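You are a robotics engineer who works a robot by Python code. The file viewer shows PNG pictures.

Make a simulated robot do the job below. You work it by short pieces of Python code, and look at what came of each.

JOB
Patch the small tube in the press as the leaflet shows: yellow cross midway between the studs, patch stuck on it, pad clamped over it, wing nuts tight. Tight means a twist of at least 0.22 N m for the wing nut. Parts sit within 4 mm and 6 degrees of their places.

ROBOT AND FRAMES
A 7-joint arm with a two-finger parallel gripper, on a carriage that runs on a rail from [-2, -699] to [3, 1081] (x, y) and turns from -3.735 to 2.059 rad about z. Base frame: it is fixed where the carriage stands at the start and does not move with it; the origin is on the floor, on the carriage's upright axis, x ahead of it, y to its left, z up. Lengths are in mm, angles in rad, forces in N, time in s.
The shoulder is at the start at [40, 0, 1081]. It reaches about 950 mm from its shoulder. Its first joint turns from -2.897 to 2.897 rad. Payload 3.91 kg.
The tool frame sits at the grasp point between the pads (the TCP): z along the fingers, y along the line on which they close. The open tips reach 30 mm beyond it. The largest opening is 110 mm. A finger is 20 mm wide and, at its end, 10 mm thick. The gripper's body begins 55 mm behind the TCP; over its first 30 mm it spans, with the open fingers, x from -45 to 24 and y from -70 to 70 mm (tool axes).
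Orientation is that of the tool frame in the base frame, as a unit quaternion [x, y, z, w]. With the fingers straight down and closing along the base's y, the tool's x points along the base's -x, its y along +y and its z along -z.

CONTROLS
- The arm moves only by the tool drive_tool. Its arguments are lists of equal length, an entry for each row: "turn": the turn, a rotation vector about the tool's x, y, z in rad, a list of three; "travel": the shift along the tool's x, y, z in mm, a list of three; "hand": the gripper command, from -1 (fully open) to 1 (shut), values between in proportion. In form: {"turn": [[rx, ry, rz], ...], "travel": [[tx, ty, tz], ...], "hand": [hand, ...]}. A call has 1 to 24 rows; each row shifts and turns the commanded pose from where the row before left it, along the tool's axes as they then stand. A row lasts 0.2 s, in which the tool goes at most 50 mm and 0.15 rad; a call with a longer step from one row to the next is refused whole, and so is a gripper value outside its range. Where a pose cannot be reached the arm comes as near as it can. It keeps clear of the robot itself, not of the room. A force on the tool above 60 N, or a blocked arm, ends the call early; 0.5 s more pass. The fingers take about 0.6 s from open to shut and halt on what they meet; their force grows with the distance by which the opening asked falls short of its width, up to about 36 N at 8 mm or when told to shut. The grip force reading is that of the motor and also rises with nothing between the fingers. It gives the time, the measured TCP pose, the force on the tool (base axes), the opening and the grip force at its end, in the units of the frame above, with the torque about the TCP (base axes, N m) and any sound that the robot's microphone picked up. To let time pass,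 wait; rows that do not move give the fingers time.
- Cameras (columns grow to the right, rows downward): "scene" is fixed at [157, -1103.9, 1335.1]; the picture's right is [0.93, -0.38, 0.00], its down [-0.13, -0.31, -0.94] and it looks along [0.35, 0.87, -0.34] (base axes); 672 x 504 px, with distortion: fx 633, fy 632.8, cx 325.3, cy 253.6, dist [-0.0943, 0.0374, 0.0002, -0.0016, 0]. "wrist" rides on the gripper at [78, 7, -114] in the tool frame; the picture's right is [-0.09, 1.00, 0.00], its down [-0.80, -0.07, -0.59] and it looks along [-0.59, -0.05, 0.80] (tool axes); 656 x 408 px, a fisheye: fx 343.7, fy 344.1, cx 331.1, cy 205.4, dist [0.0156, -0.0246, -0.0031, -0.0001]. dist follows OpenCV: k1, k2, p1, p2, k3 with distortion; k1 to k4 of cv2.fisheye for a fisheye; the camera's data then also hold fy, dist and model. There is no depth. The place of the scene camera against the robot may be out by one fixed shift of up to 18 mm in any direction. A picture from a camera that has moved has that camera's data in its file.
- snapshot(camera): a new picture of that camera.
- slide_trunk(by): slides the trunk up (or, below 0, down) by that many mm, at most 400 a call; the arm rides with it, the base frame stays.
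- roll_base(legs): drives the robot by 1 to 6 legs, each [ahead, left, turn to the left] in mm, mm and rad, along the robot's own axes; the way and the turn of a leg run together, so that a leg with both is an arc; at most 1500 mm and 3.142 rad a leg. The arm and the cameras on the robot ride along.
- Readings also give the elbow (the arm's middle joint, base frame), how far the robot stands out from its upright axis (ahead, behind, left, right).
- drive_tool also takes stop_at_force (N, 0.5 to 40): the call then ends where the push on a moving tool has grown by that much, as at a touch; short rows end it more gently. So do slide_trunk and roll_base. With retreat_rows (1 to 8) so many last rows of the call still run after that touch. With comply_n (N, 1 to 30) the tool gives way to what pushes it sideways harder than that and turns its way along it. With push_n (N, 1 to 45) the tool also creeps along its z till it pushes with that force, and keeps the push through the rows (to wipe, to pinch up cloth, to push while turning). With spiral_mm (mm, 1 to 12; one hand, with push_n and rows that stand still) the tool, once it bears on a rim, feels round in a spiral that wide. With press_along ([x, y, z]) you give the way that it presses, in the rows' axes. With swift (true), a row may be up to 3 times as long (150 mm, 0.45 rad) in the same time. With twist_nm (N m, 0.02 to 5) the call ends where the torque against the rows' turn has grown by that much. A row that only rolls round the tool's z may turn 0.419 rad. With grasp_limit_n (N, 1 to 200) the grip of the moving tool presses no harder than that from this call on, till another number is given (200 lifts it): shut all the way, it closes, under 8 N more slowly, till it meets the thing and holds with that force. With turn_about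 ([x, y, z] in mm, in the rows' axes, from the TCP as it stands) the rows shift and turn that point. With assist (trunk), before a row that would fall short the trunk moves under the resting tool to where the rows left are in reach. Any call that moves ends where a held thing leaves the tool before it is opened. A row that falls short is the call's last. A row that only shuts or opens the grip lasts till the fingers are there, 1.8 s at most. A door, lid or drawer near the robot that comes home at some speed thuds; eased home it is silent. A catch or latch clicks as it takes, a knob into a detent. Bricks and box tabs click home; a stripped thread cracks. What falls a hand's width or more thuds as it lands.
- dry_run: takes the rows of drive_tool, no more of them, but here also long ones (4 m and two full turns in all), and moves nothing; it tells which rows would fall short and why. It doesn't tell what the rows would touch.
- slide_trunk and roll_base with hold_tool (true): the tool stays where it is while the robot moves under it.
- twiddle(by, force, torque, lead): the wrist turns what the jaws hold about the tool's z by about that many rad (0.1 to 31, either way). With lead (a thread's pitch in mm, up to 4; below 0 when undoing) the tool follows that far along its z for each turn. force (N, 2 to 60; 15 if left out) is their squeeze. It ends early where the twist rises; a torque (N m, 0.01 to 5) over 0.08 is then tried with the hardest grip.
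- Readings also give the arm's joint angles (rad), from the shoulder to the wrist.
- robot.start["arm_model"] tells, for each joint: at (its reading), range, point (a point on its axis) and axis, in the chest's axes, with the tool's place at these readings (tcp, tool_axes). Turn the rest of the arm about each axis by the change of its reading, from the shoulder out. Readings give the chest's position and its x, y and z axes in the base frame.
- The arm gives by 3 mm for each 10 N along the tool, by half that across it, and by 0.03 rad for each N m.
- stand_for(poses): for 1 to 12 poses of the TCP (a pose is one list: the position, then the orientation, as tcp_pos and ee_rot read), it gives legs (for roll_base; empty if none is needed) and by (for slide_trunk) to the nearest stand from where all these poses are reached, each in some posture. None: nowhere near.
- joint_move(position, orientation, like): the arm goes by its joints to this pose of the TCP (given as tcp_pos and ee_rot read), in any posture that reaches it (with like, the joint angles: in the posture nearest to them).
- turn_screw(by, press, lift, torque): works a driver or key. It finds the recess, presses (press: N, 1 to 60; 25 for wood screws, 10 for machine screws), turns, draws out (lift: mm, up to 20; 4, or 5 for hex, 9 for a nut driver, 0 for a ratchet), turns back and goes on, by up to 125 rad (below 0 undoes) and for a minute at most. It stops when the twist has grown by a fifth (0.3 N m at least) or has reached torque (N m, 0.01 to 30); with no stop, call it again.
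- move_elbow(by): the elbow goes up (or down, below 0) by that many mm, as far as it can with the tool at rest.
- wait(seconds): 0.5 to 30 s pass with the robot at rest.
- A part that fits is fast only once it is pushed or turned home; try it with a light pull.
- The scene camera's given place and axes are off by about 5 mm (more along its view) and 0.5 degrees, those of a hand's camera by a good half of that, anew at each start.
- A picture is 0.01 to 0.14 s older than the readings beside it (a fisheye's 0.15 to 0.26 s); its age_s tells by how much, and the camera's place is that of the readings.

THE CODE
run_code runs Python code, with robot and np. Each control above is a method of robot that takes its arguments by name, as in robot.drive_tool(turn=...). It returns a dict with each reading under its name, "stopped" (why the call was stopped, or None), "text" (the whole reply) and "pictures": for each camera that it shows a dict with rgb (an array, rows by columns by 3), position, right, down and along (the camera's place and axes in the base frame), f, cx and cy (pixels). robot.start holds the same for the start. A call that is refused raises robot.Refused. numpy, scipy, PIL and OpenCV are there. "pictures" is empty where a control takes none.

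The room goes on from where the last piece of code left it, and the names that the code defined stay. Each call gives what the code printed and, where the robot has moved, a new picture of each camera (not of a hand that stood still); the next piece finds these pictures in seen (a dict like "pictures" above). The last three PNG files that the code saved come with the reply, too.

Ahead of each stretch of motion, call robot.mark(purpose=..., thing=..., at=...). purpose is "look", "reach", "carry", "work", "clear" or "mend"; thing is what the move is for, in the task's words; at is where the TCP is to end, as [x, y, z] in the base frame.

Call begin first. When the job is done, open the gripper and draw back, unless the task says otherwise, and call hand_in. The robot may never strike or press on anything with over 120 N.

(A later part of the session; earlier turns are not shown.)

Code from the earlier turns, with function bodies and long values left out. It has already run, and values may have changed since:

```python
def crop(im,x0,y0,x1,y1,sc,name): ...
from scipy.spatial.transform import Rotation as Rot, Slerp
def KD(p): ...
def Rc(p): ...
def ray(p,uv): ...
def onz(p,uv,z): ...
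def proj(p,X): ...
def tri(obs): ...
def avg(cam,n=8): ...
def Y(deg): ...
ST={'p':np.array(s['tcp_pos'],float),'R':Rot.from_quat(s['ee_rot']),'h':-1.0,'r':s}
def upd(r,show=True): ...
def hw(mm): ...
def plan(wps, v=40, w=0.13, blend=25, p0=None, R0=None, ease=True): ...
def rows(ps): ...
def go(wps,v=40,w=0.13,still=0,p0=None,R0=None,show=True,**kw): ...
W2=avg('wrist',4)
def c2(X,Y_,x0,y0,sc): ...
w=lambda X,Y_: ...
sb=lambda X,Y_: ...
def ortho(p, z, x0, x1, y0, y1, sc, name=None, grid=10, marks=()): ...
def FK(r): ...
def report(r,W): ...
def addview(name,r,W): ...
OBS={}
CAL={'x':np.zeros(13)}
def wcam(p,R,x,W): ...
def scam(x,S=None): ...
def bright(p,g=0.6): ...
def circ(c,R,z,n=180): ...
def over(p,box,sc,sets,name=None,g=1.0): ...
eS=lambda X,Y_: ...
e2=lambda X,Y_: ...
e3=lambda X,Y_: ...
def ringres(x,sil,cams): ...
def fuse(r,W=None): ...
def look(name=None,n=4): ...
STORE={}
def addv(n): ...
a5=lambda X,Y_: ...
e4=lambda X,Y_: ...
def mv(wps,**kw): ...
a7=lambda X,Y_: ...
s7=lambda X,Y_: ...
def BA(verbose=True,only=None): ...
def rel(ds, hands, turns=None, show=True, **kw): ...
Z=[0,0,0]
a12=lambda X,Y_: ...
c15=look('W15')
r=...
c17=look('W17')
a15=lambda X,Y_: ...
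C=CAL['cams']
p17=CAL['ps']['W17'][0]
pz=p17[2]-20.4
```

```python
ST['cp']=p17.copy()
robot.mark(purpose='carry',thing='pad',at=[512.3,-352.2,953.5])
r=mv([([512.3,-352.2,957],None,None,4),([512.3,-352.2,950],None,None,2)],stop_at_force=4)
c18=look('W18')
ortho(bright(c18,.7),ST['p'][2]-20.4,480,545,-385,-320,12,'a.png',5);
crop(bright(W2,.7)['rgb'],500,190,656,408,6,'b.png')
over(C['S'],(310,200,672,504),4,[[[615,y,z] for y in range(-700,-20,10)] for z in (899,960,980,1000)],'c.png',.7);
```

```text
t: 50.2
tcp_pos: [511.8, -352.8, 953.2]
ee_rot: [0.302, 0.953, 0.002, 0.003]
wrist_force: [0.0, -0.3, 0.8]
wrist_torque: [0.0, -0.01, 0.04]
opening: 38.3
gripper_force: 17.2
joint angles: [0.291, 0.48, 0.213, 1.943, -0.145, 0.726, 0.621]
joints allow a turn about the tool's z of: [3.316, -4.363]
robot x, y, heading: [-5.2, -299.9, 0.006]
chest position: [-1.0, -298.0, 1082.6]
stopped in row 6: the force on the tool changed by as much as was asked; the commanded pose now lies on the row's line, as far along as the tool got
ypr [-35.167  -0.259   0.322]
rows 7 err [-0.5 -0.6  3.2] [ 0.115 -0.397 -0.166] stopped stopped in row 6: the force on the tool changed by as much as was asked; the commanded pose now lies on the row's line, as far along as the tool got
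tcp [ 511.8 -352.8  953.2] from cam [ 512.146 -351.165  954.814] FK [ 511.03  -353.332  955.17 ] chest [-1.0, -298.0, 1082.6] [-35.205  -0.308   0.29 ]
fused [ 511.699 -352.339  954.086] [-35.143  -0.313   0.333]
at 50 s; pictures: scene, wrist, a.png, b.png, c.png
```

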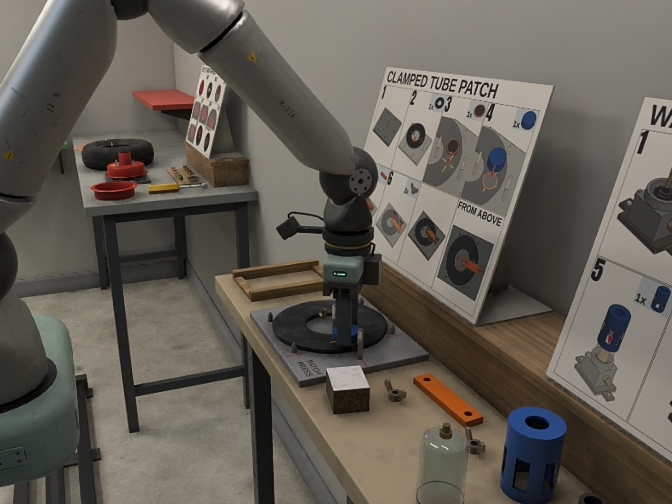

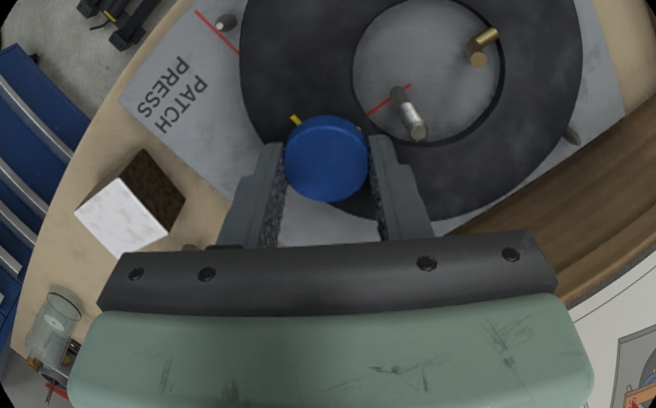

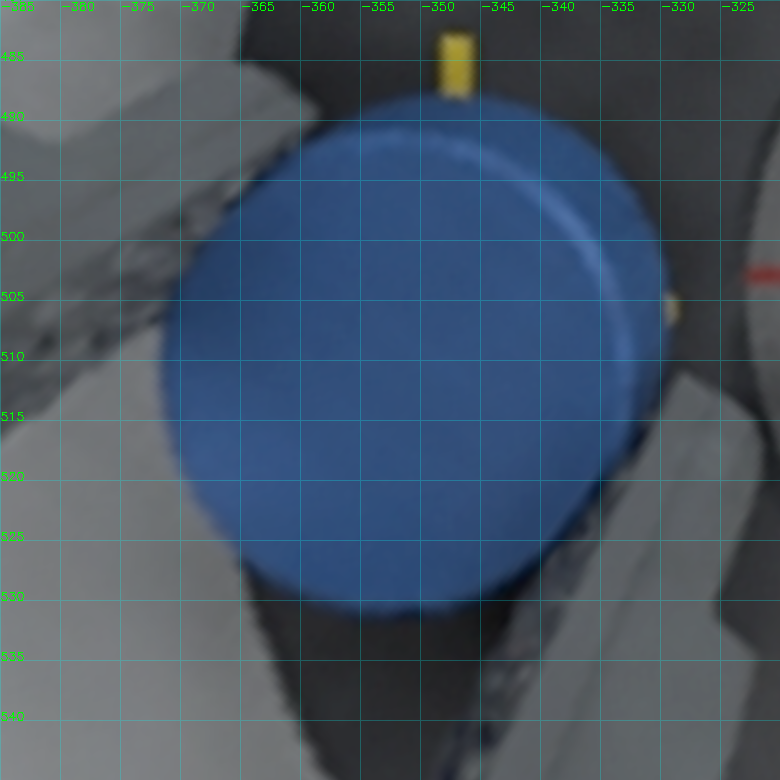

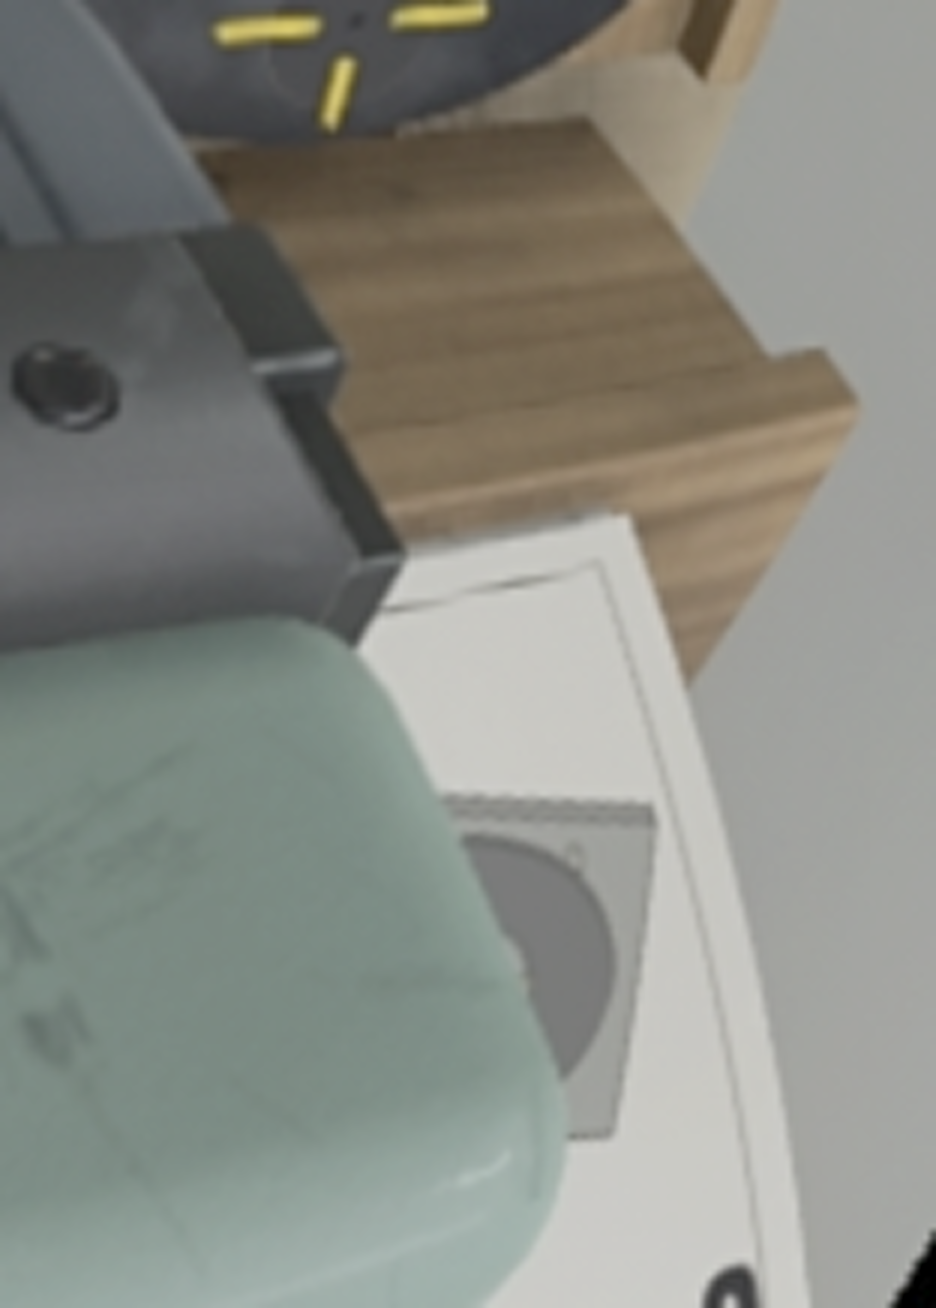

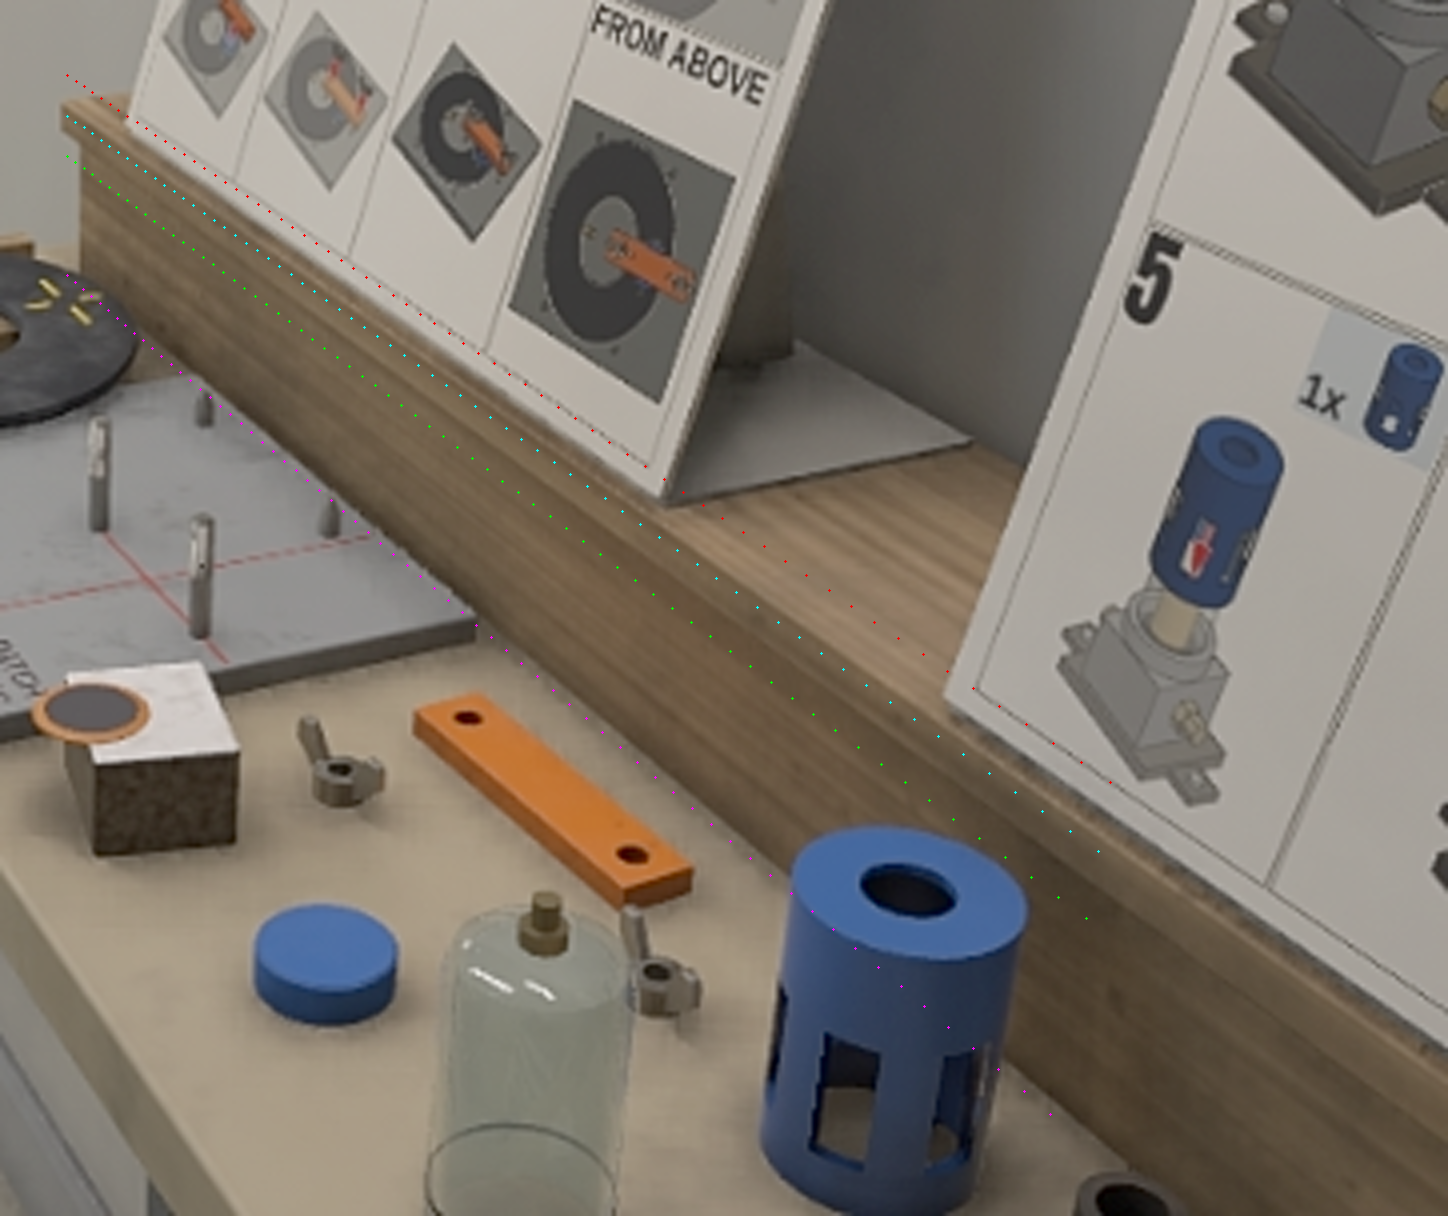

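```python
b2=lambda X,Y_:c2(X,Y_,500,190,6);cs=lambda X,Y_:c2(X,Y_,310,200,4)
top=tri([(C['W2'],b2(860,402)),(C['S'],cs(61,103))]);print('shelf top corner',top)
print('lip low',tri([(C['W2'],b2(823,347)),(C['S'],cs(61,128))]))
print('leaflet',tri([(C['W2'],b2(630,515)),(C['S'],cs(126,123))]))
print('shelf foot',onz(C['W2'],b2(585,118),898.5))
zs=top[0][2]
print('leaflet ends',onz(C['S'],[cs(664,500),cs(945,699),cs(973,440)],zs+2))
def onx(p,uv,x):
    d=ray(p,uv)[0];return p['position']+d*(x-p['position'][0])/d[0]
def ony(p,uv,y):
    d=ray(p,uv)[0];return p['position']+d*(y-p['position'][1])/d[1]
print('leaflet top',ony(C['S'],(554.5,86),-500))
print('blue cyl top',tri([(C['W1'],w(72,735)),(C['S'],cs(909,890))]))
print('bottle cap',tri([(C['W1'],(80.5,157)),(C['S'],cs(547,899))]))
print('nut2',tri([(C['W2'],proj(C['W2'],[546.8,-611.3,911])),(C['S'],cs(656,972))]))
# hand outline seen from the scene camera in view W7 / W8
S8=scam(CAL['x'],STORE['W8']['S']);p8,R8=CAL['ps']['W8']
def box(x0,x1,y0,y1,z0,z1,n=40):
    o=[]
    for t in np.linspace(0,1,n):
        for a in (0,1):
            for b in (0,1): o+=[(t,a,b),(a,t,b),(a,b,t)]
    return np.array(o)*[x1-x0,y1-y0,z1-z0]+[x0,y0,z0]
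over(S8,(235,150,350,345),7,[p8+R8.apply(box(-24,24,-60,60,-85,-55)),p8+R8.apply(box(-45,24,-70,70,-85,-55))],'a.png',.6)
S17=scam(CAL['x'],STORE['W15']['S']);p8,R8=CAL['ps']['W15']
over(S17,(290,170,470,450),5,[p8+R8.apply(box(-24,24,-60,60,-85,-55)),p8+R8.apply(box(-45,24,-70,70,-85,-55))],'b.png',.6);
```

```text
shelf top corner (array([614.522, -23.963, 985.1  ]), [array([-0.1, -0.4]), array([ 0.1, -0.2])])
lip low (array([614.073, -24.544, 972.516]), [array([-0. , -0.1]), array([ 0., -0.])])
leaflet (array([621.314, -84.461, 991.474]), [array([-0. , -0.1]), array([ 0., -0.])])
shelf foot [622.282 -29.742 898.5  ]
leaflet ends [[ 622.797 -500.727  987.1  ]
 [ 621.07  -634.389  987.1  ]
 [ 745.815 -503.552  987.1  ]]
leaflet top [ 708.402 -500.    1278.633]
blue cyl top (array([ 558.656, -693.793,  978.631]), [array([-0.1,  2.2]), array([-1.4,  1.4])])
bottle cap (array([ 464.28 , -678.154,  993.347]), [array([-0.1,  1.4]), array([-0.9,  0.6])])
nut2 (array([ 548.469, -615.548,  907.472]), [array([ 0. , -0.3]), array([ 0.2, -0.2])])
at 50 s; pictures: a.png, b.png
```

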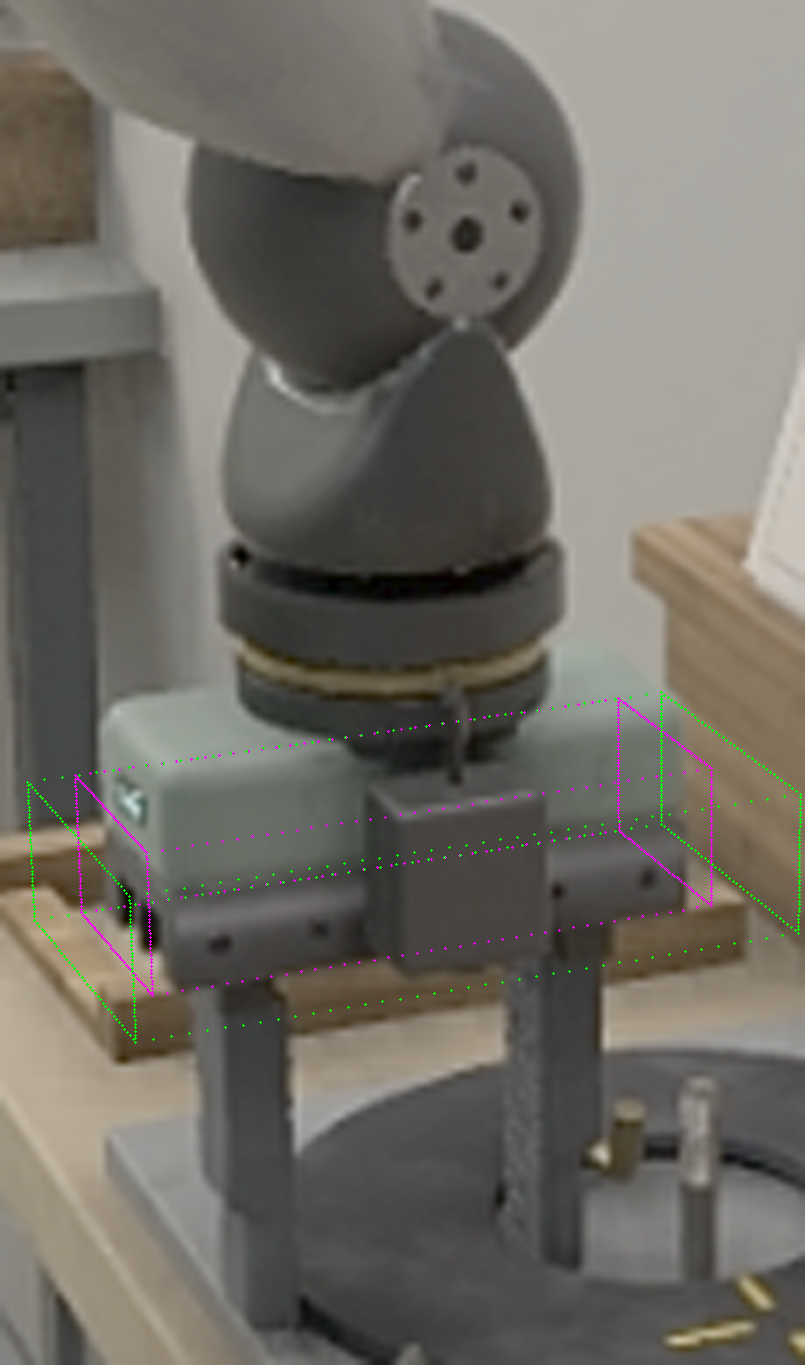

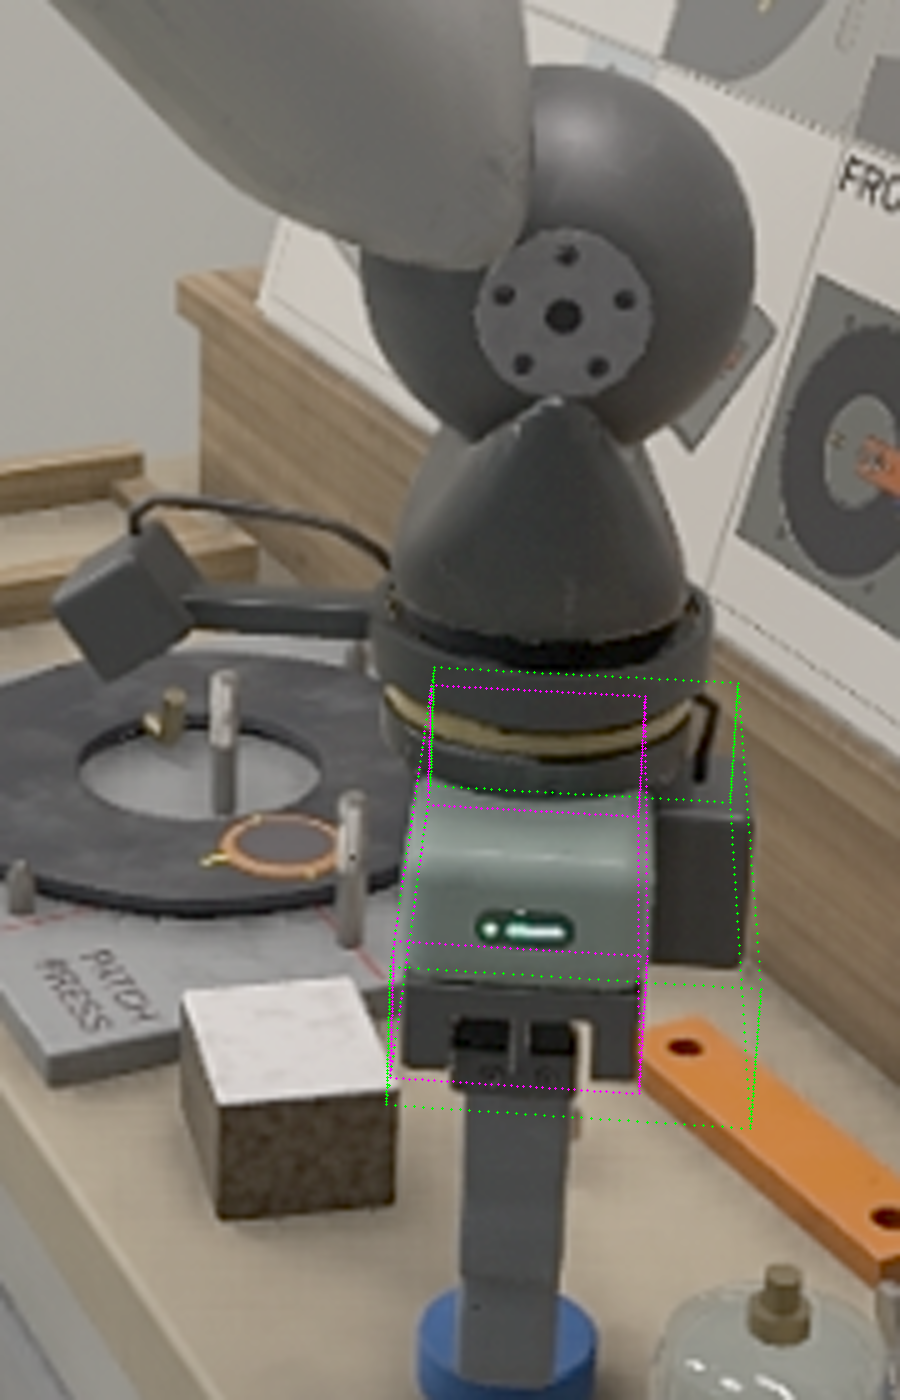

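```python
ST['cp']=np.array([512.0,-352.3,954.0])
robot.mark(purpose='clear',thing='pad',at=[512,-352.3,985])
r=rel([Z],[hw(48)],show=False,grasp_limit_n=200)
Rb=Rot.from_euler('y',-2,degrees=True)*Y(-86.8)
robot.mark(purpose='reach',thing='clamp bar',at=[572.5,-537,956])
r=mv([([512,-352.3,985],None,None,18),([516,-372,1000],Y(-42),None,28),([564,-532,990],Rb,hw(38)),([572.5,-537,975],None,None,20),([572.5,-537,956],None,None,14)])
c19=look('W19')
crop(c19['rgb'],130,0,560,260,4,'a.png');ortho(c19,908,500,620,-600,-450,9,'b.png',5,[(ST['p'][0]+1,ST['p'][1],1)]);crop(bright(STORE['W19']['S'],.7)['rgb'],300,220,600,480,5,'c.png')
```

```text
t: 53.6
tcp_pos: [572.8, -536.5, 956.3]
ee_rot: [0.688, 0.725, 0.011, 0.014]
wrist_force: [0.3, 0.8, 0.0]
wrist_torque: [0.04, -0.03, 0.02]
opening: 38.4
gripper_force: 0.0
joint angles: [0.401, 0.686, -0.037, 1.545, 0.045, 0.88, 1.061]
joints allow a turn about the tool's z of: [2.618, -4.712]
robot x, y, heading: [-5.2, -299.9, 0.006]
chest position: [-1.1, -297.9, 1082.6]
ypr [-87.005  -0.296   2.02 ]
rows 12 err [0.3 0.5 0.3] [-0.183 -0.033 -0.203] stopped None
tcp [ 572.8 -536.5  956.3] from cam [ 572.418 -535.652  956.618] FK [ 571.471 -537.291  957.075] chest [-1.1, -297.9, 1082.6] [-87.005  -0.258   1.901]
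fused [ 572.21  -536.373  956.325] [-86.983  -0.281   1.974]
at 54 s; pictures: scene, wrist, a.png, b.png, c.png
```

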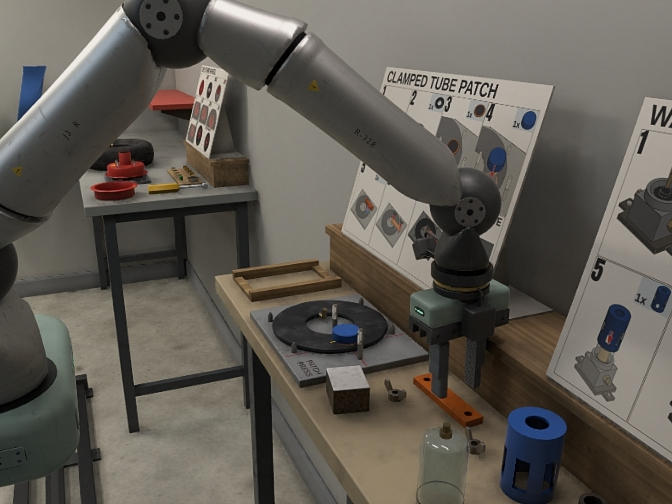

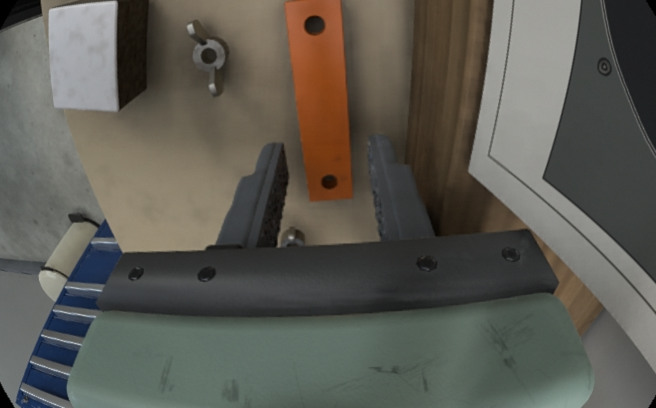

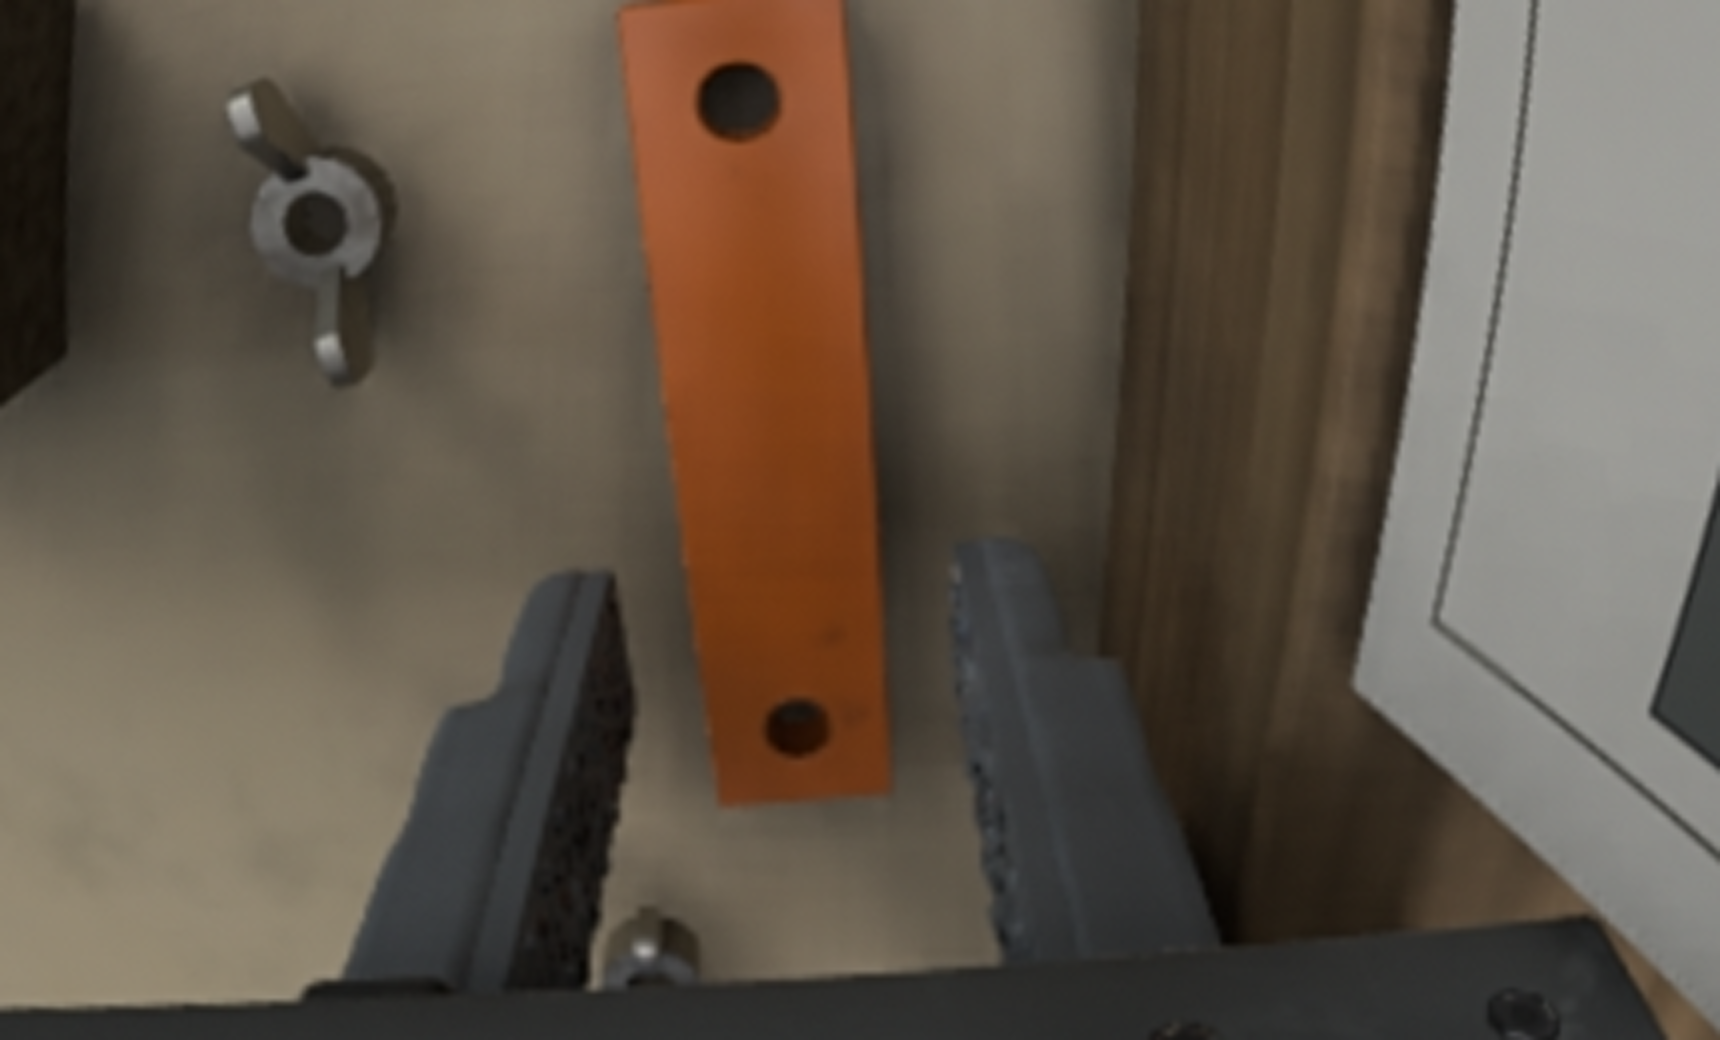

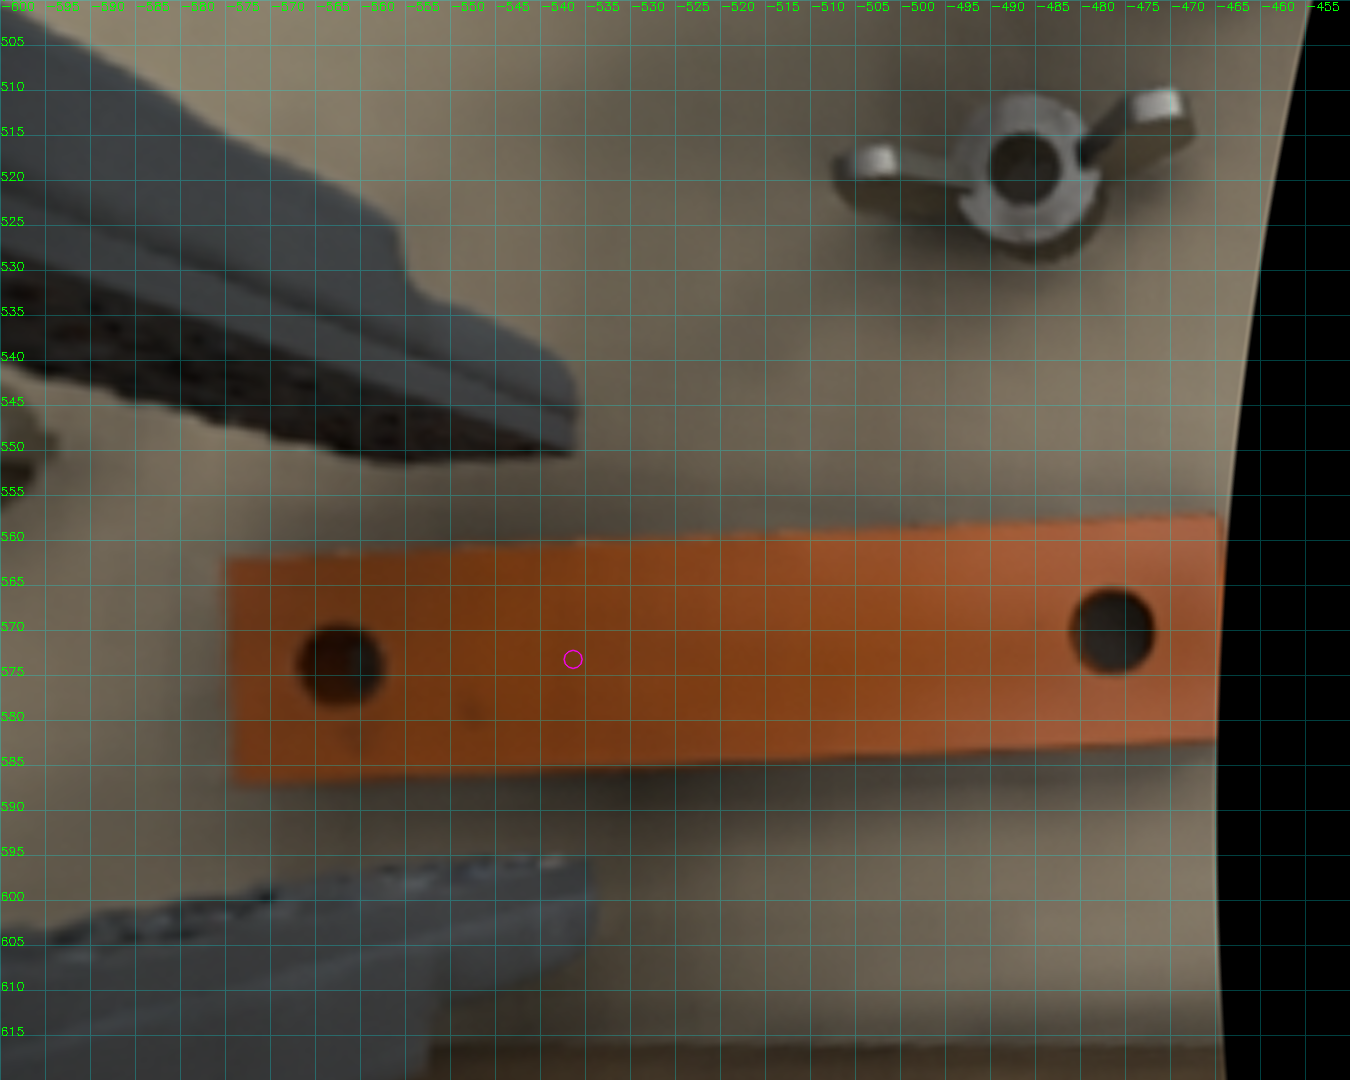

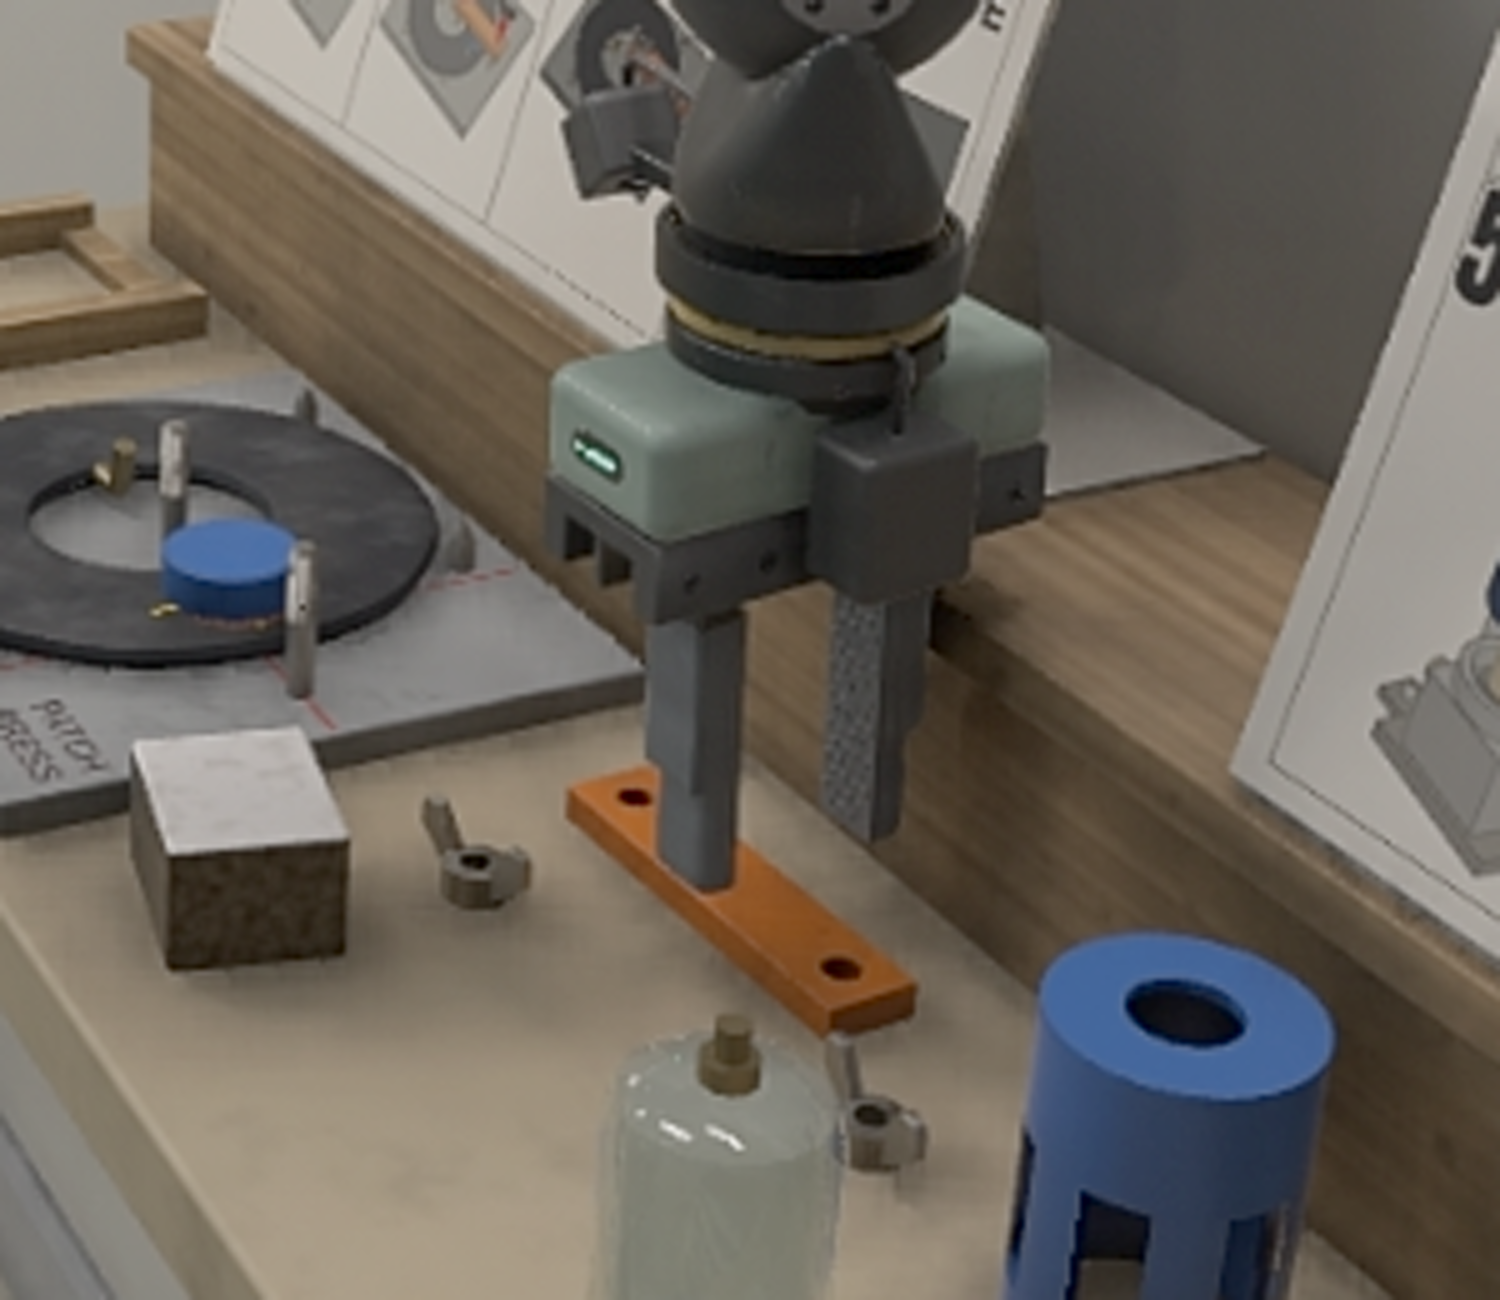

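```python
ST['cp']=np.array([572.3,-536.6,956.2])
Rb=Rot.from_euler('y',-2,degrees=True)*Y(-87.3)
robot.mark(purpose='reach',thing='clamp bar',at=[572,-536.6,933.3])
r=mv([([572,-536.6,933.3],Rb,hw(34),5)],stop_at_force=5)
if not r['stopped']:
    r=rel([Z,Z],[1,1],grasp_limit_n=30)
c20=look('W20')
crop(c20['rgb'],130,0,560,260,4,'a.png')
```

```text
t: 55.1
tcp_pos: [572.9, -535.8, 933.2]
ee_rot: [0.691, 0.722, 0.01, 0.014]
wrist_force: [0.5, 0.0, 1.1]
wrist_torque: [0.0, -0.01, 0.04]
opening: 35.3
gripper_force: 0.1
joint angles: [0.398, 0.719, -0.04, 1.559, 0.051, 0.833, 1.068]
joints allow a turn about the tool's z of: [2.618, -4.712]
robot x, y, heading: [-5.2, -299.8, 0.006]
chest position: [-1.0, -298.0, 1082.6]
ypr [-87.493  -0.367   1.938]
rows 6 err [ 0.9  0.8 -0.1] [-0.275  0.047 -0.191] stopped None
t: 56.1
tcp_pos: [572.8, -535.9, 933.4]
ee_rot: [0.691, 0.722, 0.01, 0.014]
wrist_force: [0.0, -0.3, 0.1]
mean force: [0.19, 0.12, 0.13]
wrist_torque: [-0.1, 0.02, 0.0]
opening: 25.6
gripper_force: 28.6
joint angles: [0.398, 0.719, -0.04, 1.559, 0.051, 0.834, 1.068]
joints allow a turn about the tool's z of: [2.618, -4.712]
robot x, y, heading: [-5.2, -299.9, 0.006]
chest position: [-1.1, -298.0, 1082.6]
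ypr [-87.493  -0.367   1.938]
tcp [ 572.8 -535.9  933.4] from cam [ 572.294 -535.103  933.02 ] FK [ 571.055 -536.599  933.817] chest [-1.1, -298.0, 1082.6] [-87.635  -0.205   1.868]
fused [ 572.031 -535.717  933.044] [-87.492  -0.289   1.912]
at 56 s; pictures: scene, wrist, a.png
```

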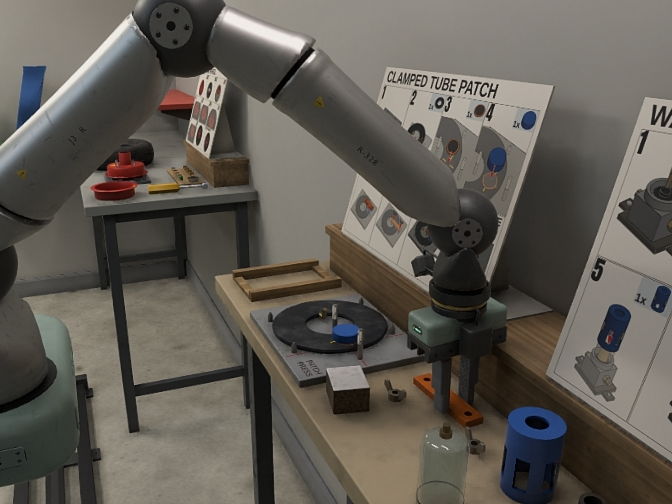

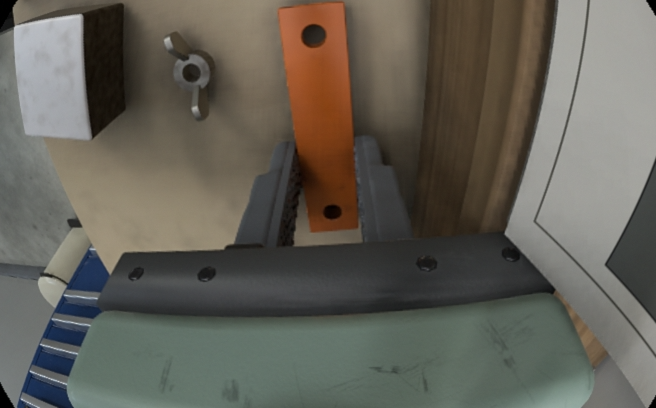

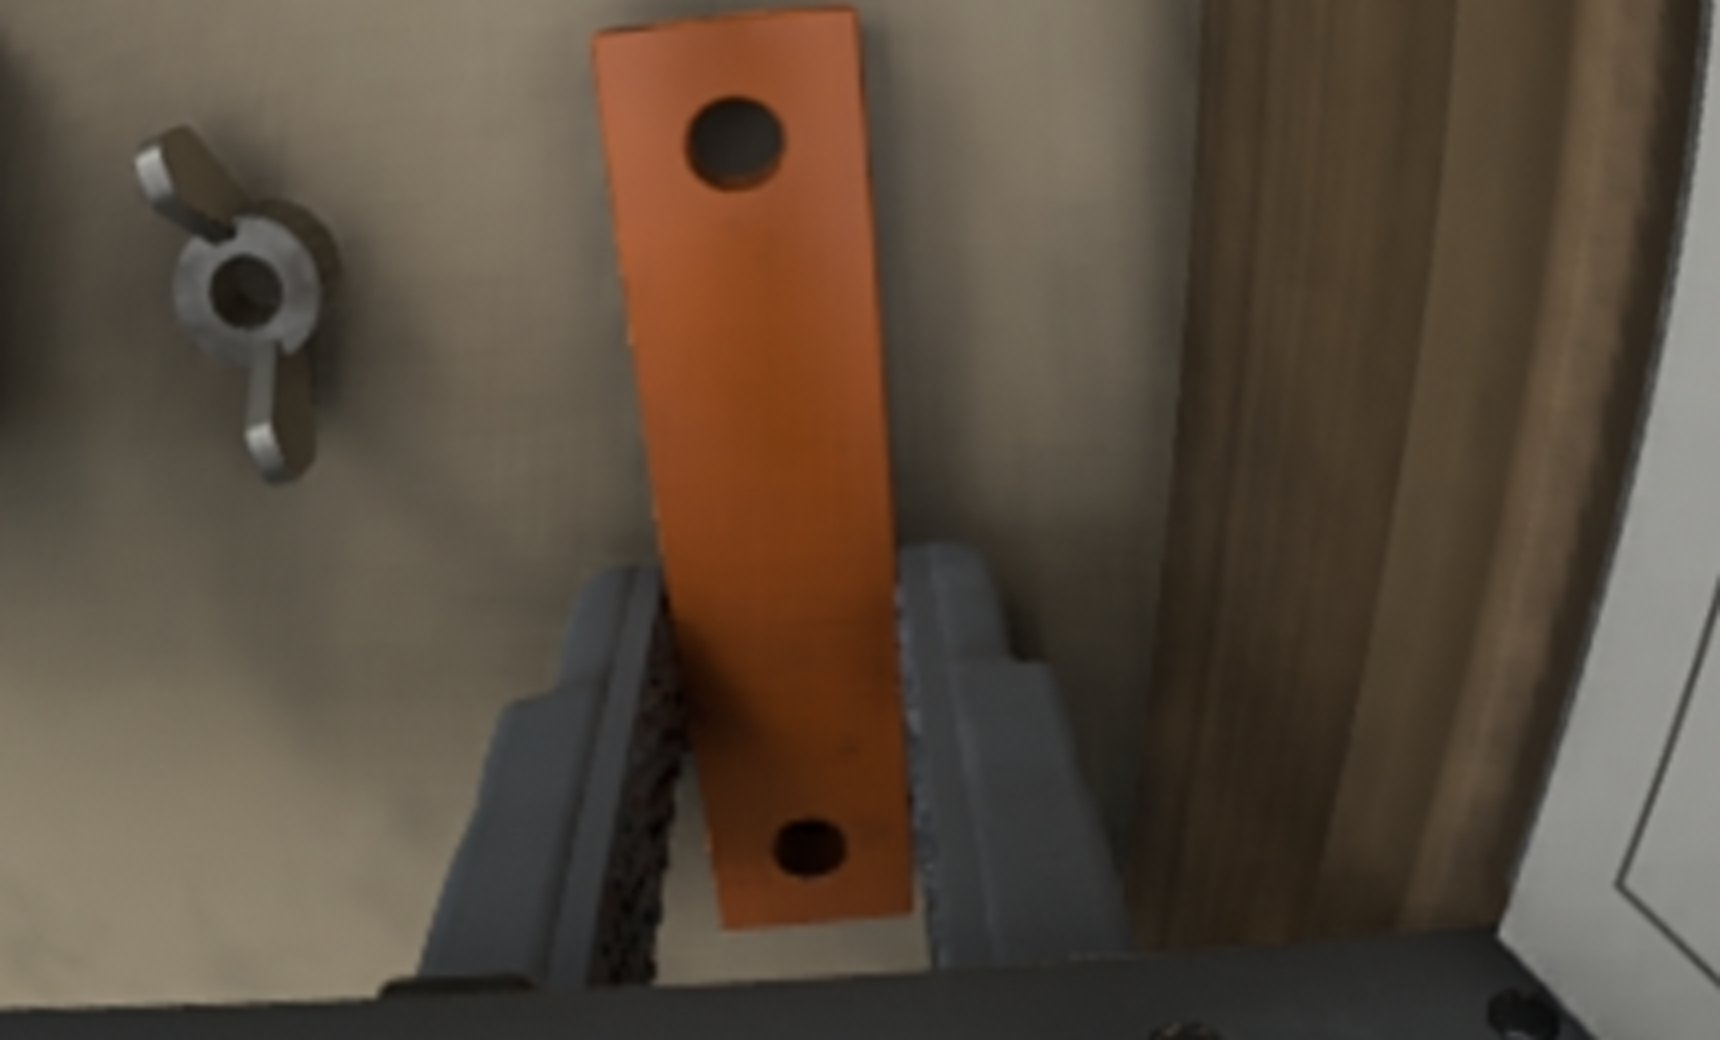

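```python
addv('W19');addv('W20');a19=lambda X,Y_:c2(X,Y_,130,0,4)
OBS['barA']['W19']=a19(738,102);OBS['barB']['W19']=a19(798,728);OBS['nut1']['W19']=a19(315,223);OBS['nut1']['W20']=a19(246,291)
OBS['blk3']['W19']=(118.5,110.5);OBS['blk3']['W20']=(91.5,139.8)
BA(only=['W19','W20','stud1top','stud2top'])
C=CAL['cams'];X=CAL['X'];p20,R20=CAL['ps']['W20']
zb=(X['barA'][2]+X['barB'][2])/2
H=onz(C['W20'],[a19(735,144),a19(810,848)],zb);Ht=R20.inv().apply(H-p20);print(H,np.linalg.norm(H[0]-H[1]),Ht)
mid=(X['stud1top']+X['stud2top'])/2
Rp=Y(-90.0)
tp=mid-Rp.apply(Ht.mean(0));tp[2]=996;print(tp)
robot.mark(purpose='carry',thing='clamp bar',at=[float(v) for v in tp])
ST['cp']=np.array([572.2,-536.2,933.2])
r=mv([([570,-536.5,952],None,None,12),([548,-525,988],None,None,28),([tp[0]+3,tp[1]-20,1004],Rp),(tp,None,None,15)])
c21=look('W21')
crop(bright(c21,.8)['rgb'],130,0,560,260,4,'a.png');crop(bright(STORE['W21']['S'],.7)['rgb'],300,270,400,375,12,'b.png')
```

```text
cost 102.7420262296875 208 cal [ 0.458  1.642 -0.768] [-0.183  0.106 -0.3  ] [16.039 14.455 -1.752] [0.246 0.44  0.109] [0.12  0.962 0.852] sd [0.355 0.266 1.473] [0.106 0.08  0.067] [0.134 1.5   0.165]
W1 [ 469.49  -508.772 1049.957] [-1.223  0.288 -0.238]
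W2 [ 490.1   -321.617 1028.965] [-0.238 -0.842  0.255]
W3 [ 519.281 -190.354  990.681] [-1.223 -0.805  0.042]
W4 [ 521.086 -187.988  944.452] [-0.074  0.031 -0.189]
W7 [ 452.777 -288.501  964.107] [-0.188  0.037  0.445]
W8 [ 451.468 -290.926  942.131] [ 0.284  0.272 -0.416]
W9 [ 443.228 -466.184  978.619] [0.615 0.376 0.161]
W12 [ 511.498 -351.155  959.445] [ 0.435 -0.027 -0.229]
W14 [ 511.339 -350.49   958.045] [ 0.567  0.628 -0.13 ]
W17 [ 512.6   -352.725  963.397] [0.022 0.233 0.306]
W15 [ 466.189 -573.447  956.306] [-0.143 -0.328 -0.286]
W19 [ 572.271 -536.889  958.505] [ 0.061 -0.516  2.18 ]
W20 [ 572.223 -535.544  932.615] [ 0.193  0.173 -0.429]
stud1top [ 512.4 -308.1  954.3] [0.3 0.3 1.5] {'W1': [-0.1, 0.4], 'W2': [-0.3, -0.1], 'S': [0.4, 0.2], 'W3': [0.0, 0.0], 'W4': [-0.3, -0.2], 'W7': [0.4, 0.0], 'W9': [-0.1, 1.4], 'W12': [-0.3, -0.5], 'W17': [0.4, -0.1], 'W14': [0.0, -0.3]}
stud2top [ 511.7 -395.2  954.6] [0.4 0.3 1.5] {'W1': [0.0, 0.1], 'W2': [-0.5, -0.8], 'S': [-0.4, -0.0], 'W14': [0.6, 0.2]}
nut1 [ 517.8 -487.2  907. ] [0.3 0.3 1.6] {'W1': [0.2, -0.7], 'W2': [0.3, 0.2], 'S': [0.5, -0.2], 'W9': [-0.3, 0.1], 'W15': [0.1, -0.1], 'W19': [0.1, -0.1], 'W20': [-0.0, 0.2]}
barA [ 570.1 -477.3  908.3] [0.4 0.3 1.6] {'W1': [0.0, 0.3], 'W15': [-0.0, -0.3], 'S': [0.1, -0.1], 'W19': [-0.0, 0.1]}
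barB [ 574.4 -564.3  907.8] [0.4 0.5 1.6] {'W1': [0.6, -0.1], 'W2': [-0.5, -0.7], 'S': [-0.1, -0.0], 'W19': [0.4, 0.2]}
blk3 [ 475.  -501.2  932.1] [0.3 0.3 1.6] {'W15': [-0.2, 0.3], 'W9': [0.1, -0.3], 'W1': [-0.0, 0.1], 'S': [0.4, -0.4], 'W19': [-0.5, 0.2], 'W20': [0.1, -0.4]}
[[-0.1 -0.6  0.4  0.1 -0.1  0.1  0.4 -0.1 -0.1  0.2 -1. ]
 [ 0.2 -0.1  0.5  0.8  0.   0.1  0.5 -0.6 -0.5 -0.2 -0.2]]
[[ 0.2  1.1  0.5  0.9  0.3]
 [ 0.   0.2  0.1 -0.3 -0.3]]
[[ 570.6   -477.103  908.046]
 [ 574.566 -564.274  908.046]] 87.26077327923484 [[ 58.582   0.109  24.284]
 [-28.677   0.259  24.74 ]]
[ 511.879 -366.612  996.   ]
t: 58.5
tcp_pos: [512.5, -367.0, 997.4]
ee_rot: [0.709, 0.706, 0.001, 0.002]
wrist_force: [0.4, -0.6, -1.8]
wrist_torque: [-0.01, 0.0, -0.02]
opening: 25.6
gripper_force: 28.3
joint angles: [0.134, 0.407, -0.016, 1.902, 0.009, 0.829, 1.421]
joints allow a turn about the tool's z of: [2.443, -5.411]
robot x, y, heading: [-5.2, -299.9, 0.006]
chest position: [-0.2, -298.1, 1082.9]
ypr [-90.243  -0.08    0.243]
rows 10 err [ 0.621 -0.388  1.4  ] [-0.081 -0.243 -0.243] stopped None
tcp [ 512.5 -367.   997.4] from cam [ 512.851 -366.13   996.68 ] FK [ 512.255 -368.013  997.625] chest [-0.2, -298.1, 1082.9] [-90.286  -0.008   0.215]
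fused [ 512.523 -366.924  996.886] [-90.19   -0.042   0.188]
at 59 s; pictures: scene, wrist, a.png, b.png
```

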